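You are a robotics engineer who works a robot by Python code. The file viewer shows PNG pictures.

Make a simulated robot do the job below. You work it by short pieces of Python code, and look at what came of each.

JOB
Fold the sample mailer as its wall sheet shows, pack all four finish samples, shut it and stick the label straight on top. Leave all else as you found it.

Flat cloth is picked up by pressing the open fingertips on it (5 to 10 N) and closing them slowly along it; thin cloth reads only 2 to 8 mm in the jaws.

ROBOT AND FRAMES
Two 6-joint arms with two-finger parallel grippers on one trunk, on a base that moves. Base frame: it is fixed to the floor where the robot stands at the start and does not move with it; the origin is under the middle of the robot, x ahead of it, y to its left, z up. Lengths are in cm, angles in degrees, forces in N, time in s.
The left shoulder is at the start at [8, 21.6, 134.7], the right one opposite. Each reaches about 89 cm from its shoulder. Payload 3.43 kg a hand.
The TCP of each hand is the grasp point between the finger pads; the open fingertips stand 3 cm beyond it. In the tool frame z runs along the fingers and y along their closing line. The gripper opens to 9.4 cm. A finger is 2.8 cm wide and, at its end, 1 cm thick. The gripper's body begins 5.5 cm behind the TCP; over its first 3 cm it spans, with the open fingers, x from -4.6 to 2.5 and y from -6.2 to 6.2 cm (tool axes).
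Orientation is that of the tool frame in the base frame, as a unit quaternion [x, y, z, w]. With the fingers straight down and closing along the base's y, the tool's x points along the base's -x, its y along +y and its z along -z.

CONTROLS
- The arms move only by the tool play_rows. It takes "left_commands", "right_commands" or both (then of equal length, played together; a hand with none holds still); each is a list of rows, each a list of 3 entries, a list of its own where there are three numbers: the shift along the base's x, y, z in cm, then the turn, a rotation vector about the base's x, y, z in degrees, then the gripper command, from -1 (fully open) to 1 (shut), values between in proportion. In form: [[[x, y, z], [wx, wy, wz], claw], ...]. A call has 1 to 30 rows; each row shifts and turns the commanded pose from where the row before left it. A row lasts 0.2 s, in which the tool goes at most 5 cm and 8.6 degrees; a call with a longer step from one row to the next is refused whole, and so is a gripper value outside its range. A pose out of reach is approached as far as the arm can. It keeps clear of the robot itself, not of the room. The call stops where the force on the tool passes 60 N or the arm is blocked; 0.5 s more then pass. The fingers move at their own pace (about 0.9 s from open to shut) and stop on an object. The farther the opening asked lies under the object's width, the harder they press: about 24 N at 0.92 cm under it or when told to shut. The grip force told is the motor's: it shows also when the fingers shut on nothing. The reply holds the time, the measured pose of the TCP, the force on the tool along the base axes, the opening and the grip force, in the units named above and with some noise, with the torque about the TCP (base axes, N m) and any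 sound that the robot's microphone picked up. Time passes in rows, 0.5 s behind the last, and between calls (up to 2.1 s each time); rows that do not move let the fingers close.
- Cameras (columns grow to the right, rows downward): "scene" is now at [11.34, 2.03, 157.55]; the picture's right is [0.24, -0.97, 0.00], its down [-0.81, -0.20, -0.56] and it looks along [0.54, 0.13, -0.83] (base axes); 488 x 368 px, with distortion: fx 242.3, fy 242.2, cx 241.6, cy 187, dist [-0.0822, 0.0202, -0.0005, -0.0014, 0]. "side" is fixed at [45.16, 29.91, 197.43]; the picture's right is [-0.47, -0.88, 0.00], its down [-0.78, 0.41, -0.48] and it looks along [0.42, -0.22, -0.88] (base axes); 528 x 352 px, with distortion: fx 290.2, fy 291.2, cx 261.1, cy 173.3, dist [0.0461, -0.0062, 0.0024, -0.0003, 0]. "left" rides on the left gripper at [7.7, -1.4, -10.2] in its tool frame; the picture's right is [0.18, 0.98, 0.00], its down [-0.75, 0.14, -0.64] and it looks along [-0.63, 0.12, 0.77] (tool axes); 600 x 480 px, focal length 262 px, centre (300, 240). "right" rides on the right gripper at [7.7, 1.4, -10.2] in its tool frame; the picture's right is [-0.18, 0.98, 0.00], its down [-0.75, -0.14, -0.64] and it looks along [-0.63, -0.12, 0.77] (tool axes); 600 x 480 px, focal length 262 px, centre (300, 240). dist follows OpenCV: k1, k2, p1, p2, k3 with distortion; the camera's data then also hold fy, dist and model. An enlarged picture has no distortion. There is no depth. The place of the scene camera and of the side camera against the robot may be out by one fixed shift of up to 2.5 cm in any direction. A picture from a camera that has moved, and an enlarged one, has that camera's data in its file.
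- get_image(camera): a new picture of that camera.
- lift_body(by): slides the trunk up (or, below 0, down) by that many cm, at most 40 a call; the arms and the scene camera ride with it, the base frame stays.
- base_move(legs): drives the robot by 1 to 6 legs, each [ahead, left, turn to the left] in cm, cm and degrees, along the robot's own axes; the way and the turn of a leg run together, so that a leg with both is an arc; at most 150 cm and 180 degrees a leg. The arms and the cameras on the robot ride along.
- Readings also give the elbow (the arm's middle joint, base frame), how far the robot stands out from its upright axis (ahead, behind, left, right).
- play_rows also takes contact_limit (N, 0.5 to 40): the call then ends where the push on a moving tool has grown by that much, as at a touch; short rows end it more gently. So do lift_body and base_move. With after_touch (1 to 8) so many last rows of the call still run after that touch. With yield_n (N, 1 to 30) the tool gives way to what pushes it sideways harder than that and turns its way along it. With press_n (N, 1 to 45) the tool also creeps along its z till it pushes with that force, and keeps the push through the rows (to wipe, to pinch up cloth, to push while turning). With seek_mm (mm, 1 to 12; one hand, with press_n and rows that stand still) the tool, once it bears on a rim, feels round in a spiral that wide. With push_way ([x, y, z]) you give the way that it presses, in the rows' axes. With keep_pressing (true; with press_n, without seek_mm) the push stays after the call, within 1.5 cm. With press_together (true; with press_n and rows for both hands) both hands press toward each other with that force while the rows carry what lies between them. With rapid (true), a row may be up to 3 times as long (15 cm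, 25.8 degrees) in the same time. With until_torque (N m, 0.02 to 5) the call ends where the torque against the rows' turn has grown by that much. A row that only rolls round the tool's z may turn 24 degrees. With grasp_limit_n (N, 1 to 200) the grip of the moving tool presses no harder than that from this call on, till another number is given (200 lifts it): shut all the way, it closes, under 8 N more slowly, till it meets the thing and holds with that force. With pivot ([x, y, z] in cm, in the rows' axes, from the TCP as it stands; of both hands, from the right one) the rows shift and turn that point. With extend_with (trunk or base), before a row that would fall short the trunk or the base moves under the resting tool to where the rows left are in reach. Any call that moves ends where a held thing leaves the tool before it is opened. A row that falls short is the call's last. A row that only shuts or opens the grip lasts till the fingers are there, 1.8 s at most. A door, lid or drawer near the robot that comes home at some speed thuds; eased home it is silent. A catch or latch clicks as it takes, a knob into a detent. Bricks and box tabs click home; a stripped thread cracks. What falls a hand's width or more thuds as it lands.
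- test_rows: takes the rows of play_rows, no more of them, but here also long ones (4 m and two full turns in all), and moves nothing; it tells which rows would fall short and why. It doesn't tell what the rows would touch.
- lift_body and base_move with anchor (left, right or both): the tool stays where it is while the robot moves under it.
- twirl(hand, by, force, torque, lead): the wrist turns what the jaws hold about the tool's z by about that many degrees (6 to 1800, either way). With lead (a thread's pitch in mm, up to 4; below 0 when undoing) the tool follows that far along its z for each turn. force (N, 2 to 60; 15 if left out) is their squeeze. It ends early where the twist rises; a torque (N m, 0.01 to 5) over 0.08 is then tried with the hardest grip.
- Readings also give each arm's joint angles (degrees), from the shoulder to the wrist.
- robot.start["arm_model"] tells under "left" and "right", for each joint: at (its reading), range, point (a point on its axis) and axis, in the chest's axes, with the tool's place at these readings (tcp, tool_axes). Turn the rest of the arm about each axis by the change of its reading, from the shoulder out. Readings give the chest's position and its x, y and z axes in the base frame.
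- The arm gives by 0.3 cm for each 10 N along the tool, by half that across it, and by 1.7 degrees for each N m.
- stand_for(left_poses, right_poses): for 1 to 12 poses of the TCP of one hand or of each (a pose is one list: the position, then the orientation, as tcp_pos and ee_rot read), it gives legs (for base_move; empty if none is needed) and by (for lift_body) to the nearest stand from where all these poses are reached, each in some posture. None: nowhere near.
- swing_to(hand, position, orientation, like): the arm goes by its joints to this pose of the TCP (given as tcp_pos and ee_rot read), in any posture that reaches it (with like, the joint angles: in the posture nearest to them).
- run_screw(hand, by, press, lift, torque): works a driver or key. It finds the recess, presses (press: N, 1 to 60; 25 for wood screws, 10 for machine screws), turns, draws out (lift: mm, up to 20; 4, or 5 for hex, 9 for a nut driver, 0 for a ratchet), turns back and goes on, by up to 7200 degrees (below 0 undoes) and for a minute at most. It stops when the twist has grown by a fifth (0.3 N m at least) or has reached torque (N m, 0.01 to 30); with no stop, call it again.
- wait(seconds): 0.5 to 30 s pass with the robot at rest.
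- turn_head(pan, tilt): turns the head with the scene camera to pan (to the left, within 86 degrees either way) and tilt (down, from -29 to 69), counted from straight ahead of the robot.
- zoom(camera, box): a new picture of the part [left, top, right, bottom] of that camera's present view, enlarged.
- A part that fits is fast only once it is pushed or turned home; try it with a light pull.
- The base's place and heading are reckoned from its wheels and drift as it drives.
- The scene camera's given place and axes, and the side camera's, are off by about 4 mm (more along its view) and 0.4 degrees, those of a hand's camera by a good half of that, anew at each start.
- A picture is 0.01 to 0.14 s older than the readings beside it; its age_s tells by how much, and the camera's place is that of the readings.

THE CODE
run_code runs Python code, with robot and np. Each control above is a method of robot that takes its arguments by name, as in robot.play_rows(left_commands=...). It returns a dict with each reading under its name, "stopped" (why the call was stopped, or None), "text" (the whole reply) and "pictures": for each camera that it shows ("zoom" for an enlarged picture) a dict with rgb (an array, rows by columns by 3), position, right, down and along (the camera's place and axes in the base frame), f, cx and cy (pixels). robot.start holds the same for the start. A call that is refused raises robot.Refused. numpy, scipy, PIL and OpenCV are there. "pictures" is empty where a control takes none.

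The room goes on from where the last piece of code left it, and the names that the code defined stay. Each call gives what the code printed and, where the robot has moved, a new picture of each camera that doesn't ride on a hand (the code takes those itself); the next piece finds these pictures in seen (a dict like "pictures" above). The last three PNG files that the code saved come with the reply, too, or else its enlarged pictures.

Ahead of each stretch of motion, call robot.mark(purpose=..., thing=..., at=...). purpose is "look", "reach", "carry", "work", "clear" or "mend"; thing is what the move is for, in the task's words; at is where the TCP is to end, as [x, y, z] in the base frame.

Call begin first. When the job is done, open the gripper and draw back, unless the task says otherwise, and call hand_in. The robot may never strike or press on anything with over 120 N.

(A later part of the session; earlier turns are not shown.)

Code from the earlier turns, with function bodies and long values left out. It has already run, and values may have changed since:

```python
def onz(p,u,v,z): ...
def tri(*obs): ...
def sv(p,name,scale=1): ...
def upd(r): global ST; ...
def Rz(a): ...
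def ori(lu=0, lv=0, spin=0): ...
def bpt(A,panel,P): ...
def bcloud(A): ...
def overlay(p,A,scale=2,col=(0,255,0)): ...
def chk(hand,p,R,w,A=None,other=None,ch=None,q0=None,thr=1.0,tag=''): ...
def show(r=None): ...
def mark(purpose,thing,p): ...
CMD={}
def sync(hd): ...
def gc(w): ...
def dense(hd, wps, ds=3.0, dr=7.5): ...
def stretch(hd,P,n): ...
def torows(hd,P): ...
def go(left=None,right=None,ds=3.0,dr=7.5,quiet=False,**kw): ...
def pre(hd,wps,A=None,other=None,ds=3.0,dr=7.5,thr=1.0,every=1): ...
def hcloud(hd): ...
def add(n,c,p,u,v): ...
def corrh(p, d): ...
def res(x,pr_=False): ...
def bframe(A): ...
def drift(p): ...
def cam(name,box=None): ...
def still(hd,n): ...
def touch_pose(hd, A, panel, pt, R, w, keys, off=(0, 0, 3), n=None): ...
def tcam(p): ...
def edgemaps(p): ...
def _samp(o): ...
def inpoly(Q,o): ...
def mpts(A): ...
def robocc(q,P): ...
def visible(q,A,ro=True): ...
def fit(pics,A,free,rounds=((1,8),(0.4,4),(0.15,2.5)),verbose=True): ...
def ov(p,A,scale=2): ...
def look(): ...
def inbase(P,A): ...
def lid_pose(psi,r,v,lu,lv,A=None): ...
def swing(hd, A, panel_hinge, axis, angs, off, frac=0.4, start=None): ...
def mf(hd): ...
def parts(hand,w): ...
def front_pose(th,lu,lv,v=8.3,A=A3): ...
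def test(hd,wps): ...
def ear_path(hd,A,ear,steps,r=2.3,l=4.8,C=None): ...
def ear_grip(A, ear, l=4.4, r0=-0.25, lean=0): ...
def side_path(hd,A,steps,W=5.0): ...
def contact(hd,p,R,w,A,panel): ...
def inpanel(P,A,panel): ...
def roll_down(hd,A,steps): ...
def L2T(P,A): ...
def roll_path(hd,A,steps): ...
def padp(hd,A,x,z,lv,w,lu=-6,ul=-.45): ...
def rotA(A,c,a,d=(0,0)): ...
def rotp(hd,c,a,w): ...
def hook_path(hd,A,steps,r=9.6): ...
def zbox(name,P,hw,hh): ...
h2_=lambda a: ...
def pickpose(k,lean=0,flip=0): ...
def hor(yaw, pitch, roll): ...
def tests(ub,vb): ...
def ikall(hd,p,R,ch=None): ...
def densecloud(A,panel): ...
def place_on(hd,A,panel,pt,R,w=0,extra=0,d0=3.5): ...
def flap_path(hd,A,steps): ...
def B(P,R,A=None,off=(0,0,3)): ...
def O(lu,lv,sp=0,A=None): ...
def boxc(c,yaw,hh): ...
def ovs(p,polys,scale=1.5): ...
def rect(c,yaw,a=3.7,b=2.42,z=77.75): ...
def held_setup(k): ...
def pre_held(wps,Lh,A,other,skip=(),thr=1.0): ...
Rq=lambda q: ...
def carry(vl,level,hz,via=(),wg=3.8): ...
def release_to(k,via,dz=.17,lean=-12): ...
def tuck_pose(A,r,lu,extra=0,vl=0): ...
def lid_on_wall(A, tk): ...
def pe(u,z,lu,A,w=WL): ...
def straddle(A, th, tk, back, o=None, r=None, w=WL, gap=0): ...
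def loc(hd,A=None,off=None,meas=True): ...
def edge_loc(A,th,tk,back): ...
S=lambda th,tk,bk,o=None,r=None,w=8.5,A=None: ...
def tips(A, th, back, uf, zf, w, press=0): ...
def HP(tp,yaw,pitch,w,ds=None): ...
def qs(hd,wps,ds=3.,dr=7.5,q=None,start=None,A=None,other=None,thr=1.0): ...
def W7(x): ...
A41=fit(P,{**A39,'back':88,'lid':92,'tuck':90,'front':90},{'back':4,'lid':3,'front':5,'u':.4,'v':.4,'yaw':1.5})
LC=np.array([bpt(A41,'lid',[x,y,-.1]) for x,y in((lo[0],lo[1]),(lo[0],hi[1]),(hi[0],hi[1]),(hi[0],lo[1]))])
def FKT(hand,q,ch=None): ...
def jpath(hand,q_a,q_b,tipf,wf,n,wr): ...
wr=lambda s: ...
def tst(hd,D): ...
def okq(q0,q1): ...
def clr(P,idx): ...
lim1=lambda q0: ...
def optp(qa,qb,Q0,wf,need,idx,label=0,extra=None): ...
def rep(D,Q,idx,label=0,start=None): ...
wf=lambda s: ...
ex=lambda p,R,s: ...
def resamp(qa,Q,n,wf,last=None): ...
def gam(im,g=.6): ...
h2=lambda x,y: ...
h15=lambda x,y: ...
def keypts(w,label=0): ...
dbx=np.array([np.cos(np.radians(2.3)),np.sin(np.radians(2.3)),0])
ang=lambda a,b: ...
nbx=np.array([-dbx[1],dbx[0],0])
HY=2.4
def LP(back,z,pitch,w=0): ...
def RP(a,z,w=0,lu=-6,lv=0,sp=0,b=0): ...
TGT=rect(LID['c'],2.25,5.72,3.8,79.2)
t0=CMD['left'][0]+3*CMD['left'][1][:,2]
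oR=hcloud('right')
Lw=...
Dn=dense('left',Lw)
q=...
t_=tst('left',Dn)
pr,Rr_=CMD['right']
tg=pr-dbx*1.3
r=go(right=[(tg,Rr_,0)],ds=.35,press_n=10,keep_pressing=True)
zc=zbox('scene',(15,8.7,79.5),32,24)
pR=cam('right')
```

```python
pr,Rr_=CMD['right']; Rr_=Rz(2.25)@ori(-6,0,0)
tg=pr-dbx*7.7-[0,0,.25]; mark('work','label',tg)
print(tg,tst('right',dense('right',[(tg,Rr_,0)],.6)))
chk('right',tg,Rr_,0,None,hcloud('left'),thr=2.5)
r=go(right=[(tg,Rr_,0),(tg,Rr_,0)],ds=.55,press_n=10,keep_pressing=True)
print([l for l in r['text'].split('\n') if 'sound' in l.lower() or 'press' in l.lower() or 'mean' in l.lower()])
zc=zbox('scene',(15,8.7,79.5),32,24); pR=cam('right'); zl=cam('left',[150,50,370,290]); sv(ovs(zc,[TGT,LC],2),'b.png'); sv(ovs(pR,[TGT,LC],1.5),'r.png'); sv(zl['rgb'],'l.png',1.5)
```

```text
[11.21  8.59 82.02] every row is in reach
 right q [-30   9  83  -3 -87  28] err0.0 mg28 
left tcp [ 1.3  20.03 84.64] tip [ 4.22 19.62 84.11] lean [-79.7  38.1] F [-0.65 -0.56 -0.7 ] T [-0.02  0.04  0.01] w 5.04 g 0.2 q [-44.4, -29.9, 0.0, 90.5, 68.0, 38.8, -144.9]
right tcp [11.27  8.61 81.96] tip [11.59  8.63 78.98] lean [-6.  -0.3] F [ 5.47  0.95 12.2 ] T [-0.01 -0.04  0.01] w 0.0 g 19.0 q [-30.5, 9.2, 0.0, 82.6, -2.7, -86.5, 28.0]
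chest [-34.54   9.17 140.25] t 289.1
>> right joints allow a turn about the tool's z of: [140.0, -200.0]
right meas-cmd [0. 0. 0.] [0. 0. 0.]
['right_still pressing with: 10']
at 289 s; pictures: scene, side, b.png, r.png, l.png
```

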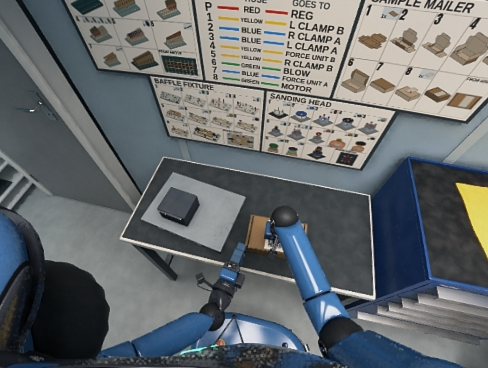

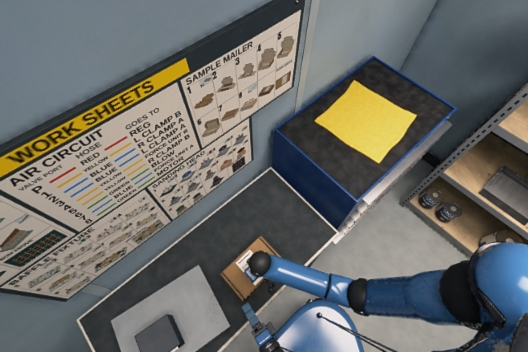

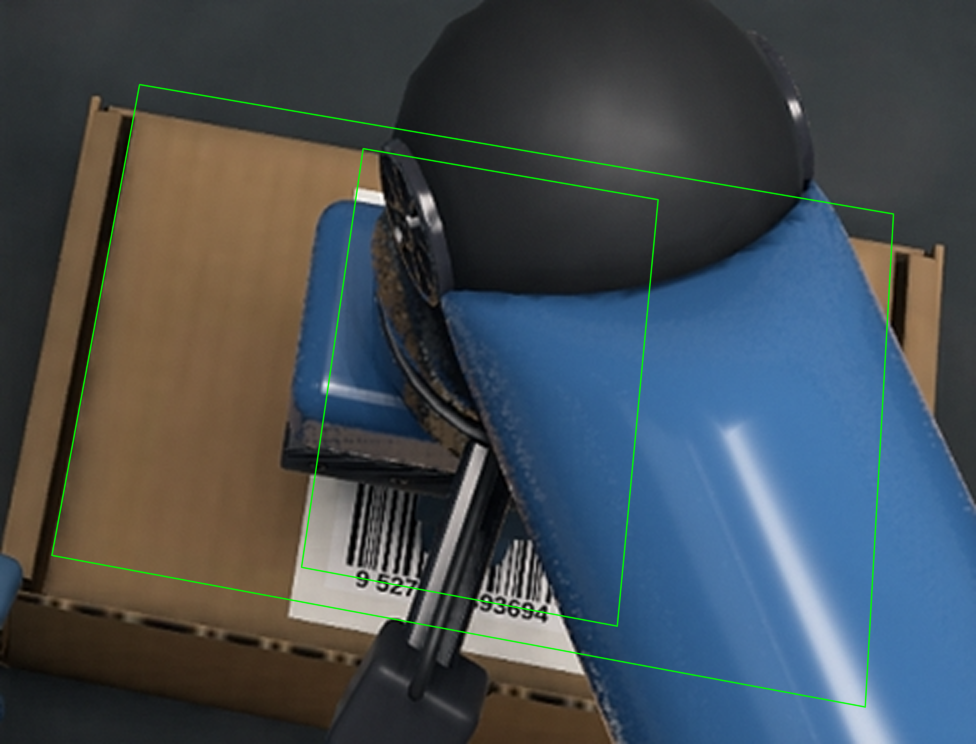

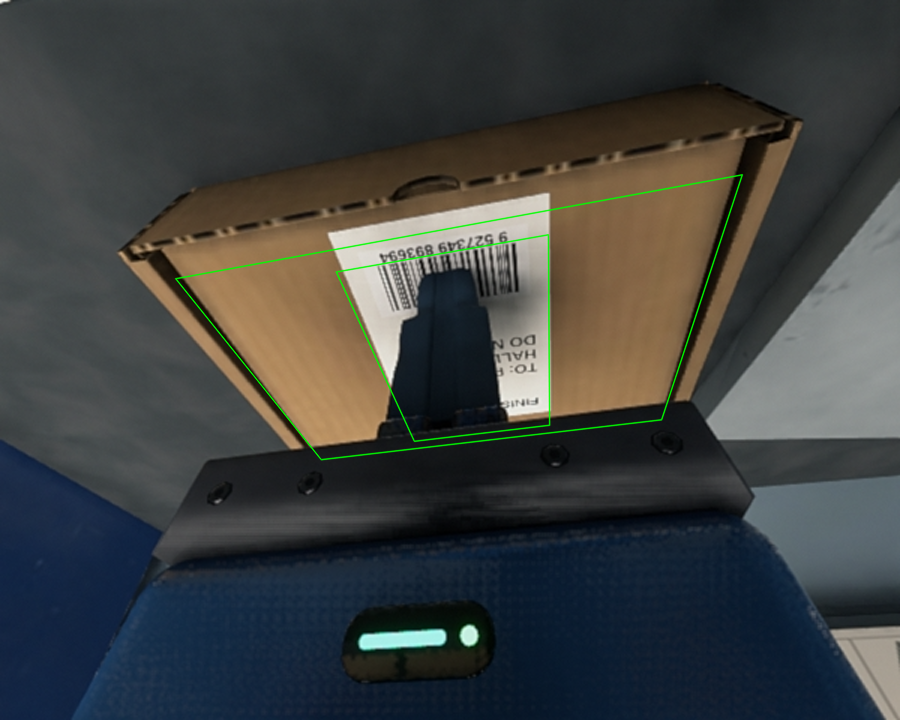

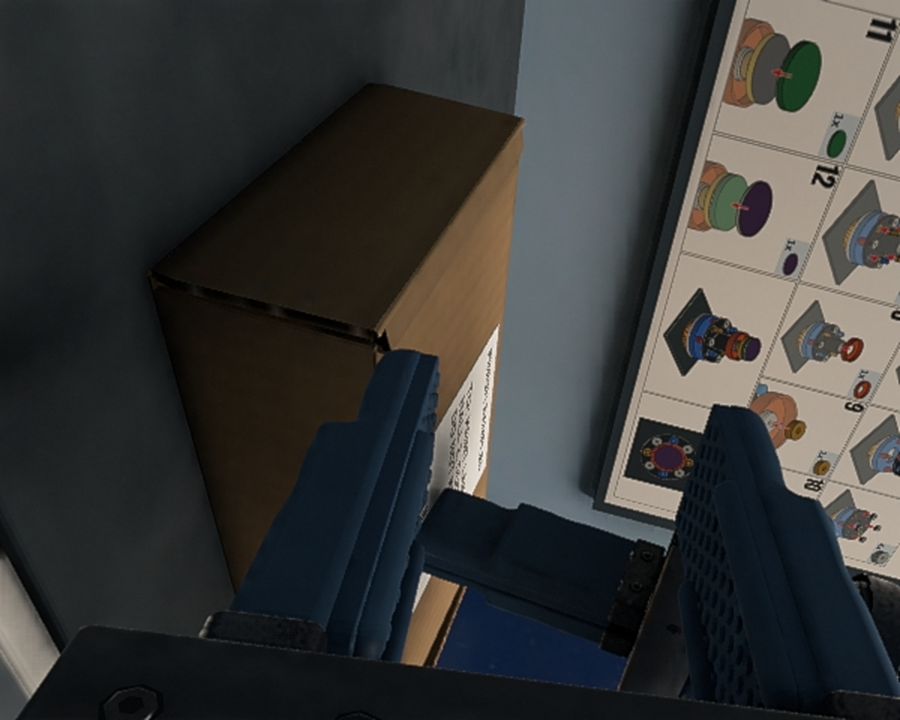

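```python
pr,_=CMD['right']
tg=pr+dbx*8.6+[0,0,.3]+nbx*.1; mark('work','label',tg)
wp=[(pr+dbx*.2,Rr_,2.4),(pr+dbx*.4,Rr_,4.6),(pr+dbx*.6,Rr_,4.6),(pr+dbx*.8+nbx*.05,Rr_,4.6),(tg,Rr_,4.6)]
print(tg,tst('right',dense('right',wp,.7)))
r=go(right=wp,ds=.7,press_n=10)
print([l for l in r['text'].split('\n') if 'sound' in l.lower() or 'press' in l.lower() or 'mean' in l.lower()])
zc=zbox('scene',(15,8.7,79.5),32,24); pR=cam('right'); sv(ovs(zc,[TGT,LC],2),'b.png'); sv(ovs(pR,[TGT,LC],1.5),'r.png')
```

```text
[19.86  9.06 82.26] every row is in reach
left tcp [ 1.33 20.18 84.55] tip [ 4.25 19.76 84.02] lean [-79.7  38.1] F [-0.14 -0.58  0.2 ] T [ 0.02 -0.04  0.02] w 5.04 g 0.0 q [-44.4, -29.9, 0.0, 90.5, 68.0, 38.8, -144.9]
right tcp [19.2   8.92 82.31] tip [19.46  8.93 79.32] lean [-5.  -0.2] F [-4.14 -0.55  8.4 ] T [0.02 0.22 0.03] w 4.62 g 0.1 q [-25.8, 22.8, 0.0, 63.5, -2.0, -81.9, 23.7]
chest [-34.63   9.13 140.15] t 292.8
>> right joints allow a turn about the tool's z of: [140.0, -190.0]
right meas-cmd [0. 0. 0.] [0. 0. 0.]
[]
at 293 s; pictures: scene, side, b.png, r.png
```

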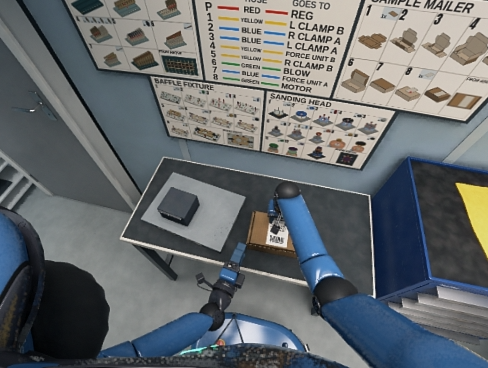

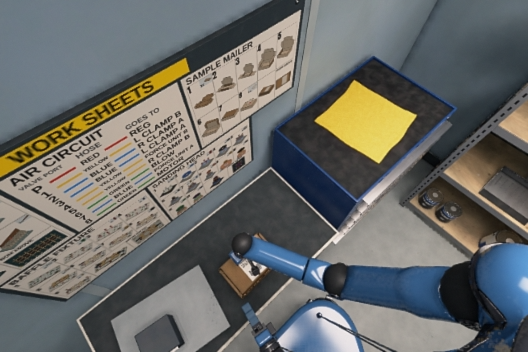

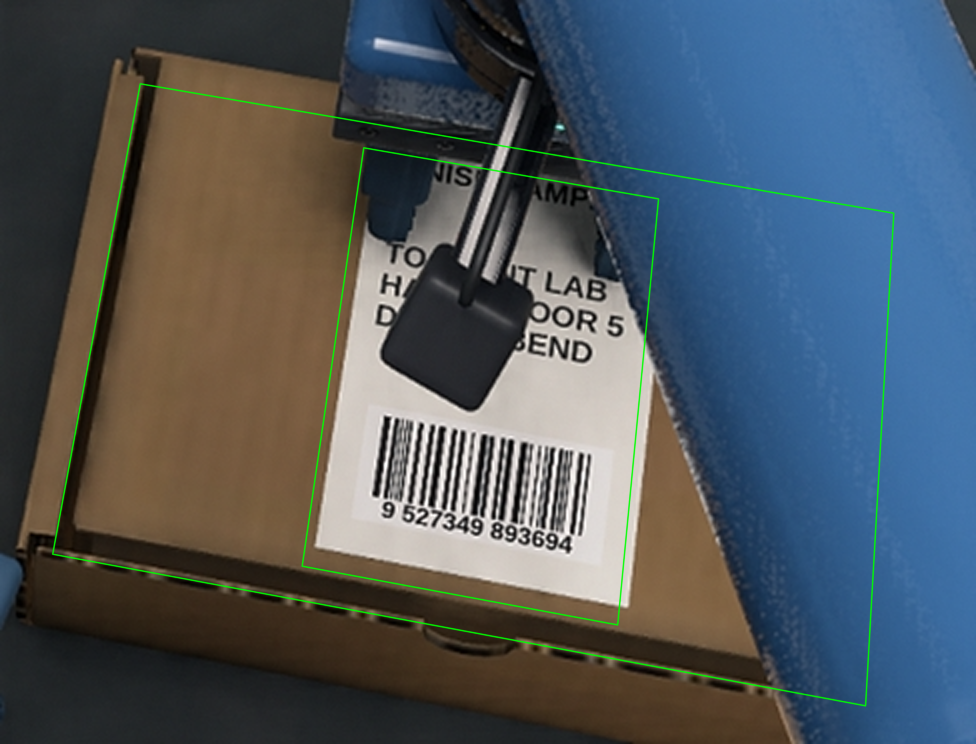

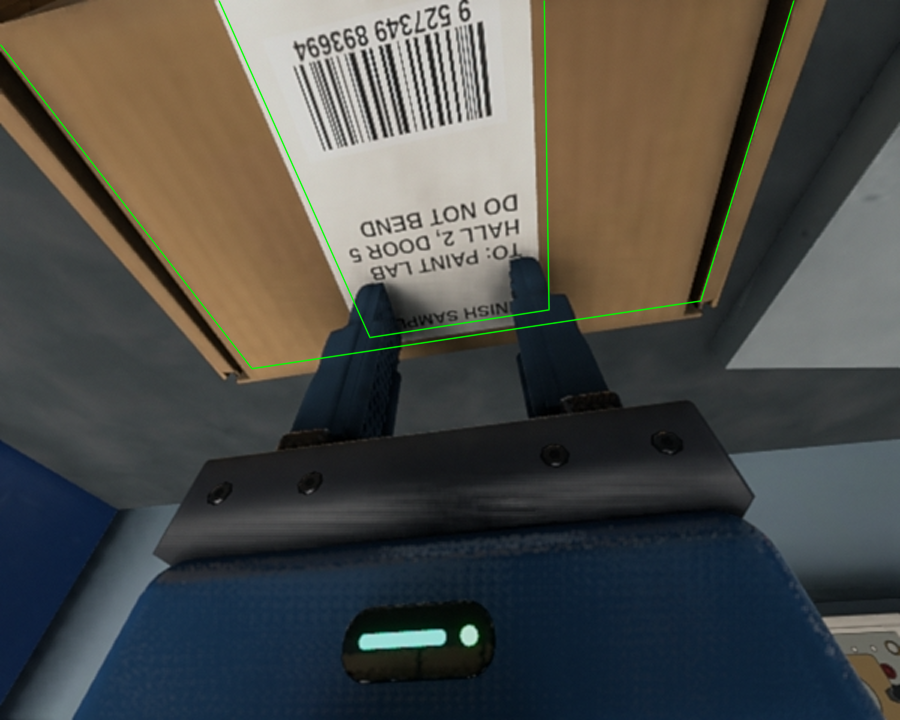

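```python
pr,Rc=CMD['right']
wp=[(pr-dbx*.85-[0,0,.35],Rr_,4.6,.3),(pr-dbx*.85+[0,0,.8],Rr_,4.6,1.2),(pr+[-1.5,-1.5,5],Rr_,6),(np.array([11,-7,93.]),Rz(2.25)@ori(-12,-6,0),8.5)]
t_=tst('right',dense('right',wp)); print(t_); q=None
for x in dense('right',wp)[4::2]: q,_=chk('right',*x,A41,hcloud('left'),q0=q,thr=1)
mark('clear','labelled mailer',wp[-1][0])
if t_.startswith('every'):
    r=go(right=wp); print([l for l in r['text'].split('\n') if 'sound' in l.lower()])
    zs=zbox('side',(15,8.7,78),36,24); zc=zbox('scene',(14.5,8.7,78),36,27); zl=cam('left',[150,50,370,290])
    sv(zs['rgb'],'a.png',2); sv(zc['rgb'],'b.png',2); sv(zl['rgb'],'l.png',1.5)
```

```text
every row is in reach
 right q [-26  20  69  -2 -84  24] err0.0 mg31 lid:tipa0.9,tipb0.9
 right q [-25  18  80  -2 -93  23] err0.0 mg22 
 right q [-20  10  94   0 -96  18] err0.0 mg19 
 right q [-13   4 105   2 -99  12] err0.0 mg16 
 right q [  -5   -1  114    5 -101    5] err0.0 mg14 
left tcp [ 1.18 20.11 84.5 ] tip [ 4.1  19.7  83.97] lean [-79.7  38.1] F [0.6  0.37 0.  ] T [-0.01  0.02 -0.01] w 5.04 g 0.1 q [-44.3, -29.9, 0.0, 90.5, 68.0, 38.8, -144.9]
right tcp [11.13 -6.91 92.77] tip [11.76 -6.58 89.86] lean [-12.2  -6.5] F [-0.7   0.07 -0.4 ] T [-0.   -0.01  0.01] w 8.46 g 0.1 q [-5.6, -1.5, 0.0, 114.0, 5.2, -99.8, 4.9]
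chest [-34.5    9.14 140.19] t 295.9
>> right joints allow a turn about the tool's z of: [160.0, -170.0]
right meas-cmd [ 0.13  0.09 -0.23] [-0.04 -0.41 -0.18]
[]
at 296 s; pictures: scene, side, a.png, b.png, l.png
```

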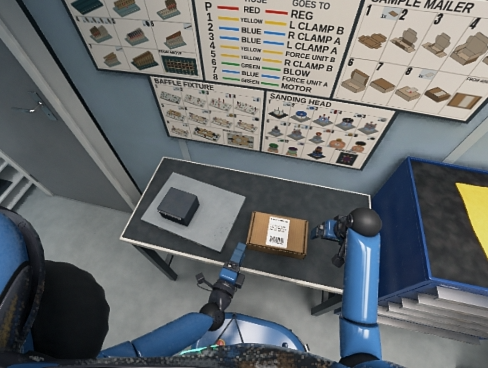

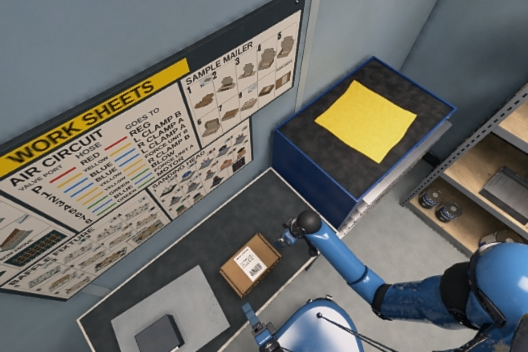

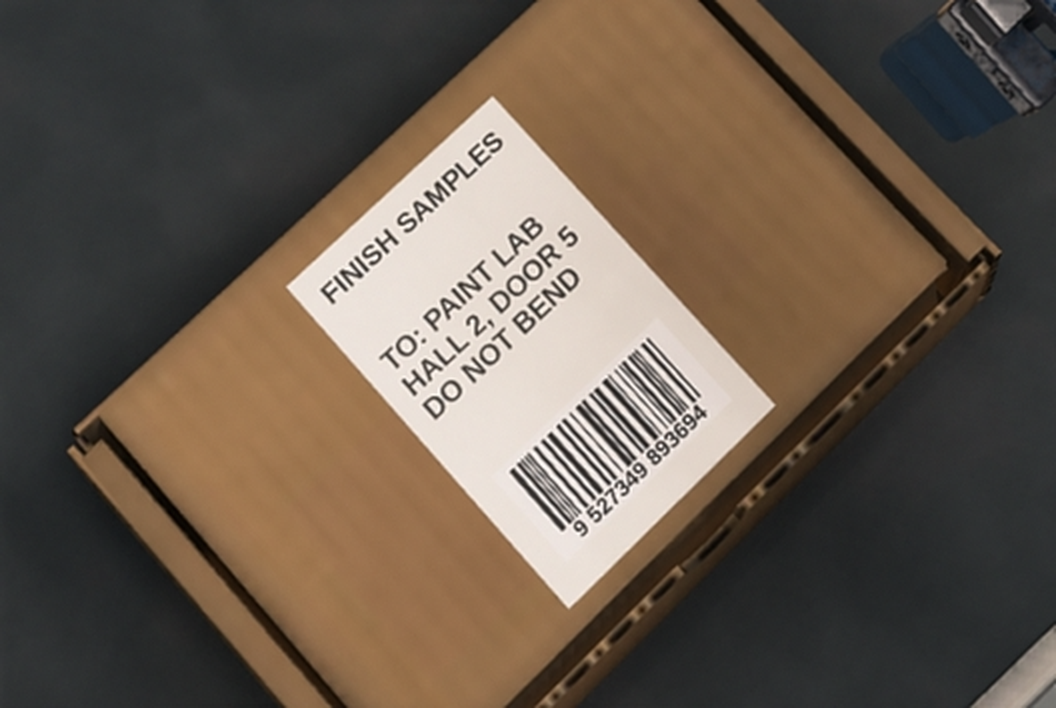

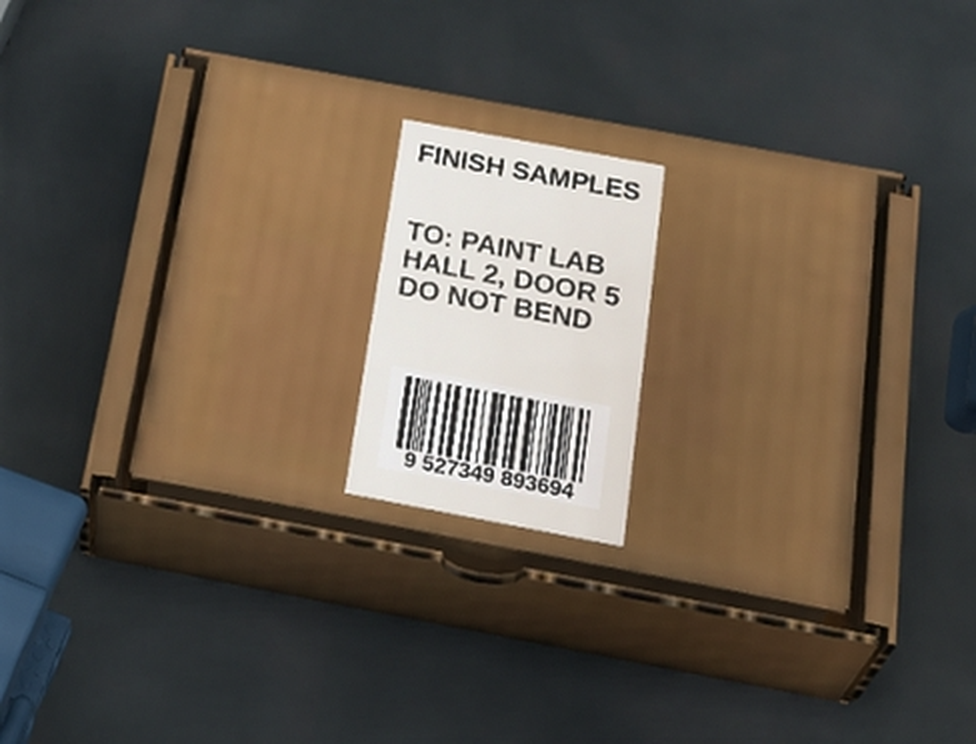

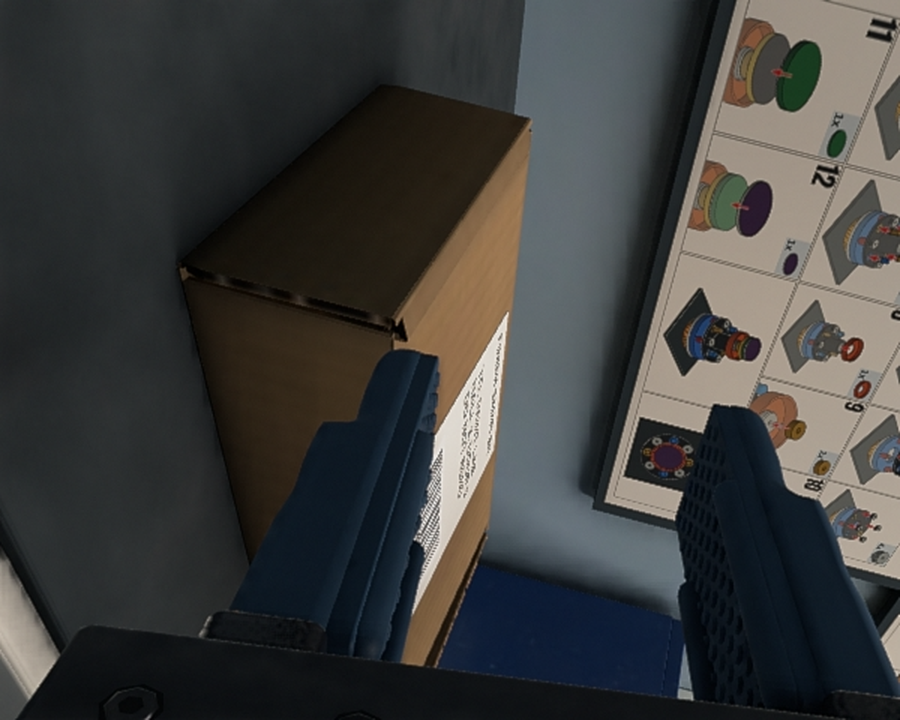

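```python
cs_,cc_,cl_=tcam(zs),tcam(zc),tcam(zl)
K=[tri((cs_,*h2(287,287)),(cc_,*h2(402,120)),(cl_,*h15(508,312))),tri((cs_,*h2(492,96)),(cc_,*h2(665,165))),tri((cs_,*h2(775,406)),(cc_,*h2(624,546))),tri((cs_,*h2(568,608)),(cc_,*h2(344,492)))]
for k in K: print(k)
A42=fit([zs,zc,cam('left'),cam('right')],{**A41,'u':14.9,'v':8.3,'back':85,'lid':94,'front':90},{'back':4,'lid':3,'front':5,'u':.6,'v':.6,'yaw':1.5})
print(edge_loc(A42,A42['back']+A42['lid'],90,A42['back']))
Lb=np.array([onz(cc_,*h2(*xy),79.25) for xy in ((402,120),(665,165),(624,546),(344,492))]); Ld=np.array([onz(cc_,*h2(*xy),79.25) for xy in ((209,55),(878,172),(849,612),(131,473))])
print('label c',Lb.mean(0),'yaw',ang(Lb[0],Lb[1])-90,ang(Lb[3],Lb[2])-90,ang(Lb[0],Lb[3]),ang(Lb[1],Lb[2]))
print('lid c',Ld.mean(0),'yaw',ang(Ld[0],Ld[1])-90,ang(Ld[3],Ld[2])-90,ang(Ld[0],Ld[3]),ang(Ld[1],Ld[2]))
z1=cam('left',[150,50,370,290]); r=upd(robot.wait(seconds=6)); z2=cam('left',[150,50,370,290]); print([l for l in r['text'].split('\n') if 'sound' in l.lower()])
zc2=zbox('scene',(14.5,8.7,78),36,27); pR=cam('right')
sv(np.abs(zc2['rgb'].astype(int)-zc['rgb']).clip(0,63).astype(np.uint8)*4,'d.png',1.5); sv(ov(z2,A42,1.5),'l.png'); sv(pR['rgb'],'r.png',1.5)
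```

```text
(array([21.  , 12.39, 78.98]), [0.12, 0.15, 0.21])
(array([21.19,  4.9 , 79.47]), [0.07, 0.07])
(array([ 9.77,  4.55, 79.19]), [0.06, 0.06])
(array([ 9.54, 12.14, 79.16]), [0.04, 0.04])
{'u': 15.05, 'v': 8.3, 'yaw': 1.96, 'back': 84.6, 'tilt': 0, 'lid': 98.47, 'dfL': 84.49, 'dz': 0, 'ebL': 90, 'front': 90.96, 'efL': 90, 'efR': 90, 'ebR': 90, 'oR': 89.5, 'sR': 88, 'iR': 92, 'oL': 90, 'sL': 88, 'iL': 92, 'dfR': 88.27, 'tuck': 90} cost 0.45
(array([-5.61, -0.07]), array([-5.86,  4.62]))
label c [15.4   8.46 79.25] yaw 2.3454093192642205 1.8292814191870832 1.7235061746628477 1.5554038936018761
lid c [15.59  8.36 79.25] yaw 2.037977498170264 1.8323694045662222 2.163980587133299 1.5973148626933713
[]
at 302 s; pictures: scene, side, d.png, l.png, r.png
```

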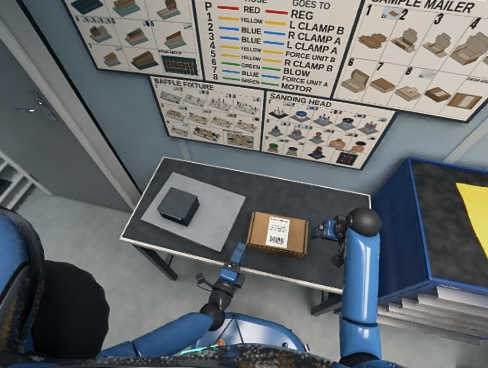

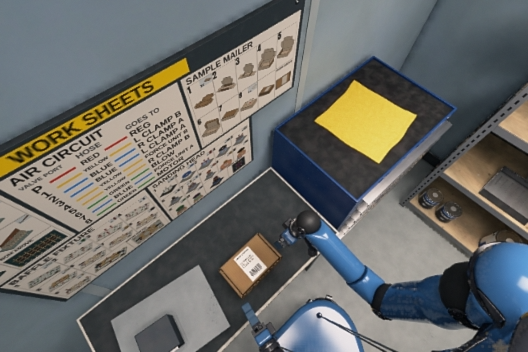

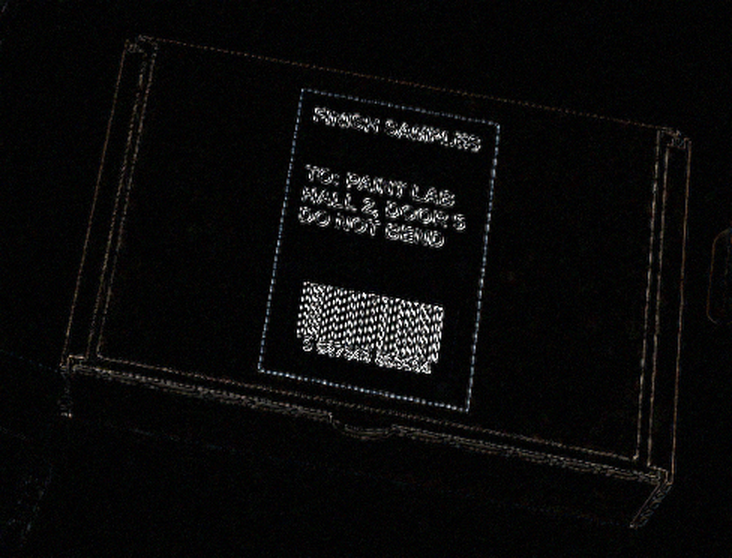

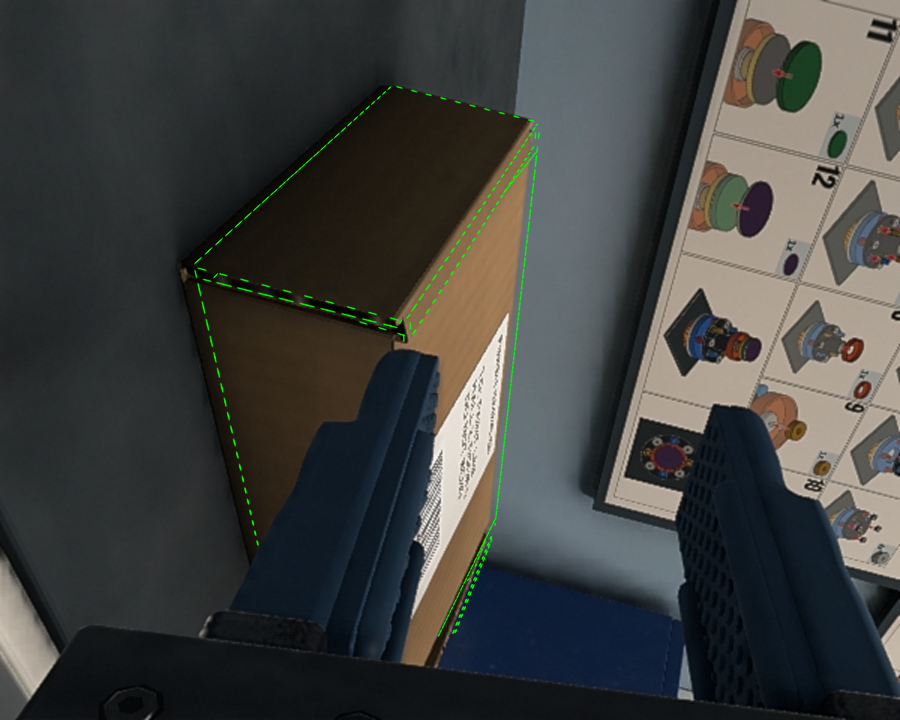

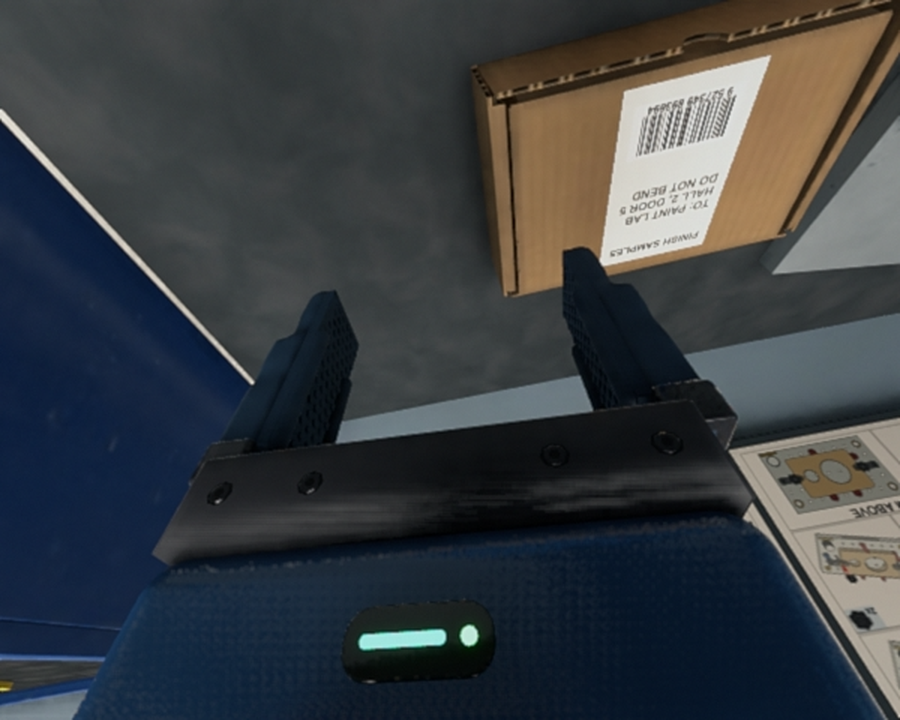

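```python
wp=[HP((2.5,23.5,90),-9,12,8.5)]; Dn=dense('left',wp,2.2); q=None
for x in Dn: q,_=chk('left',*x,A42,hcloud('right'),q0=q,thr=3)
t_=tst('left',Dn); print(t_)
if t_.startswith('every'):
    mark('clear','labelled mailer',wp[-1][0]); r=go(left=wp,ds=2.2)
    zc3=zbox('scene',(15,25,78),100,60); sv(zc3['rgb'],'b.png',2); zs3=zbox('side',(15,8.7,78),45,30); sv(zs3['rgb'],'a.png',2)
```

```text
left q [ -43  -33   95   70   37 -148] err0.0 mg24 
 left q [ -40  -35  100   70   33 -149] err0.0 mg23 
 left q [ -35  -38  104   69   28 -151] err0.0 mg21 
 left q [ -30  -41  108   67   23 -150] err0.0 mg22 
every row is in reach
left tcp [-0.56 24.   90.72] tip [ 2.34 23.53 90.1 ] lean [-78.   37.3] F [0.02 0.1  0.5 ] T [-0.01 -0.02  0.  ] w 8.45 g 0.0 q [-29.1, -40.9, 0.0, 108.6, 64.9, 21.6, -148.7]
right tcp [11.12 -6.9  92.75] tip [11.75 -6.58 89.83] lean [-12.2  -6.3] F [ 0.83 -0.4  -0.5 ] T [ 0.04 -0.01  0.01] w 8.46 g 0.0 q [-5.6, -1.5, 0.0, 113.9, 5.0, -99.8, 5.0]
chest [-34.53   9.16 140.19] t 303.1
>> left joints allow a turn about the tool's z of: [20.0, -320.0]
left meas-cmd [-0.16  0.04  0.1 ] [-0.37 -0.1  -0.11]
at 303 s; pictures: scene, side, b.png, a.png
```

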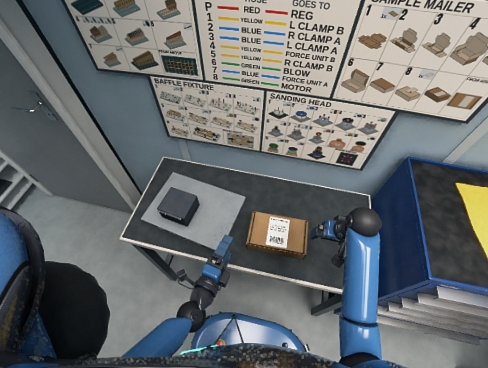

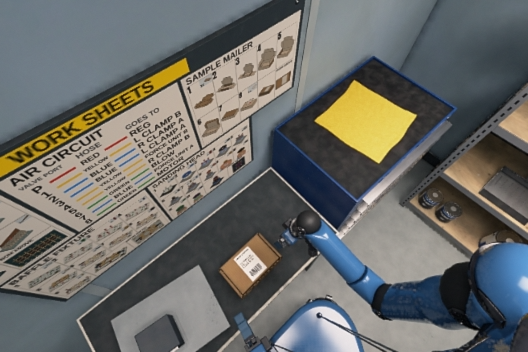

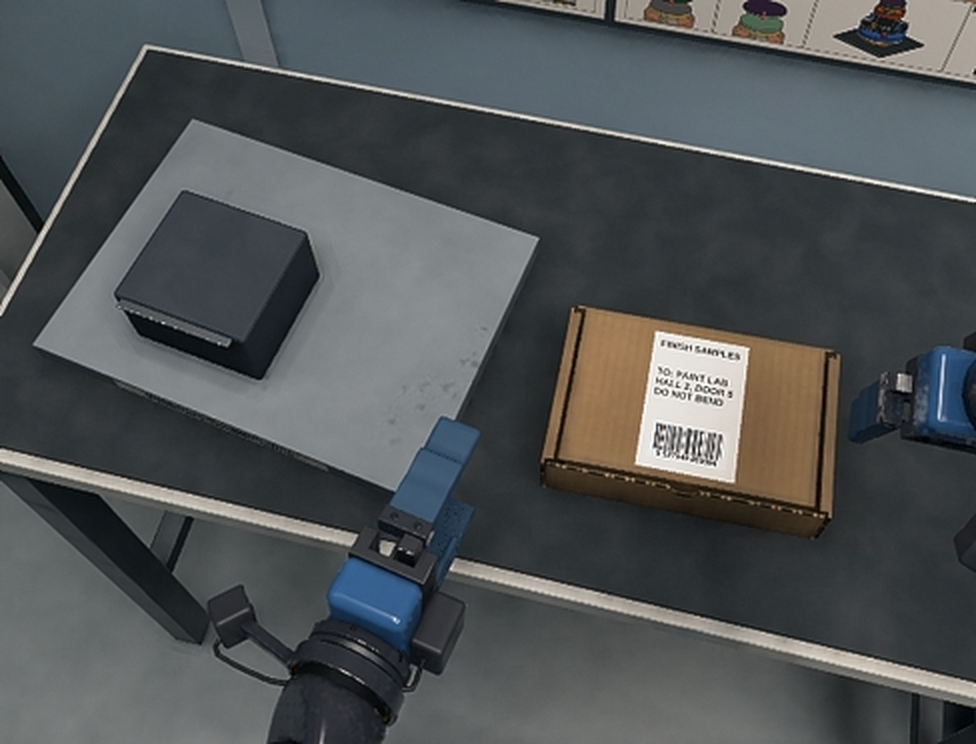

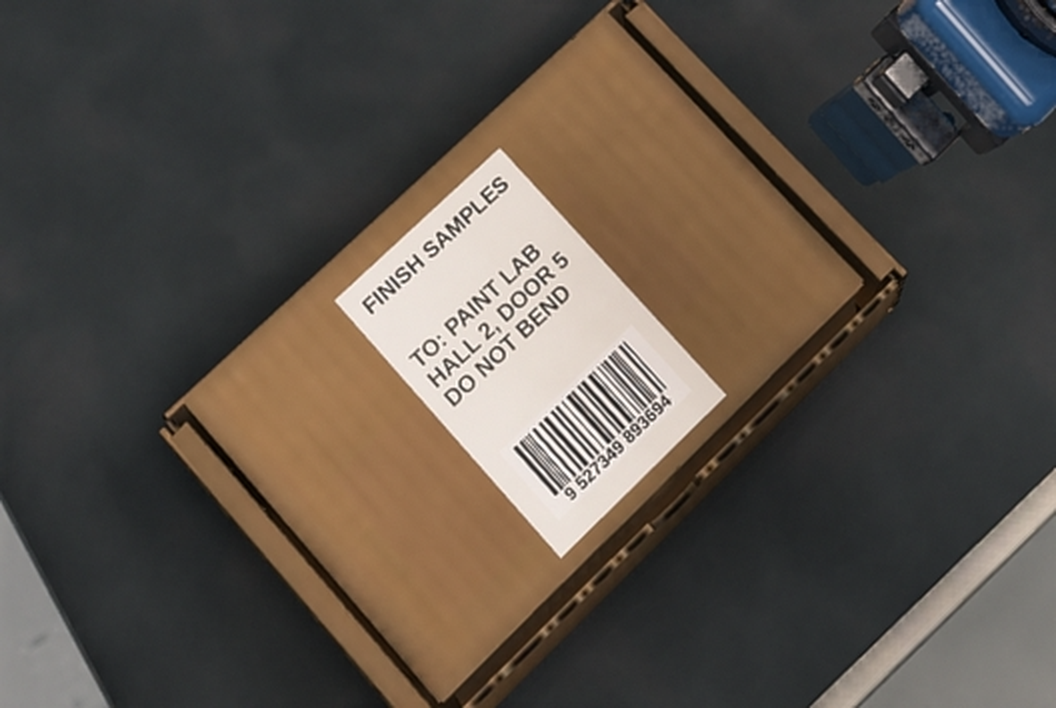

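Request:
hand_in()

```text
Handed in.
```

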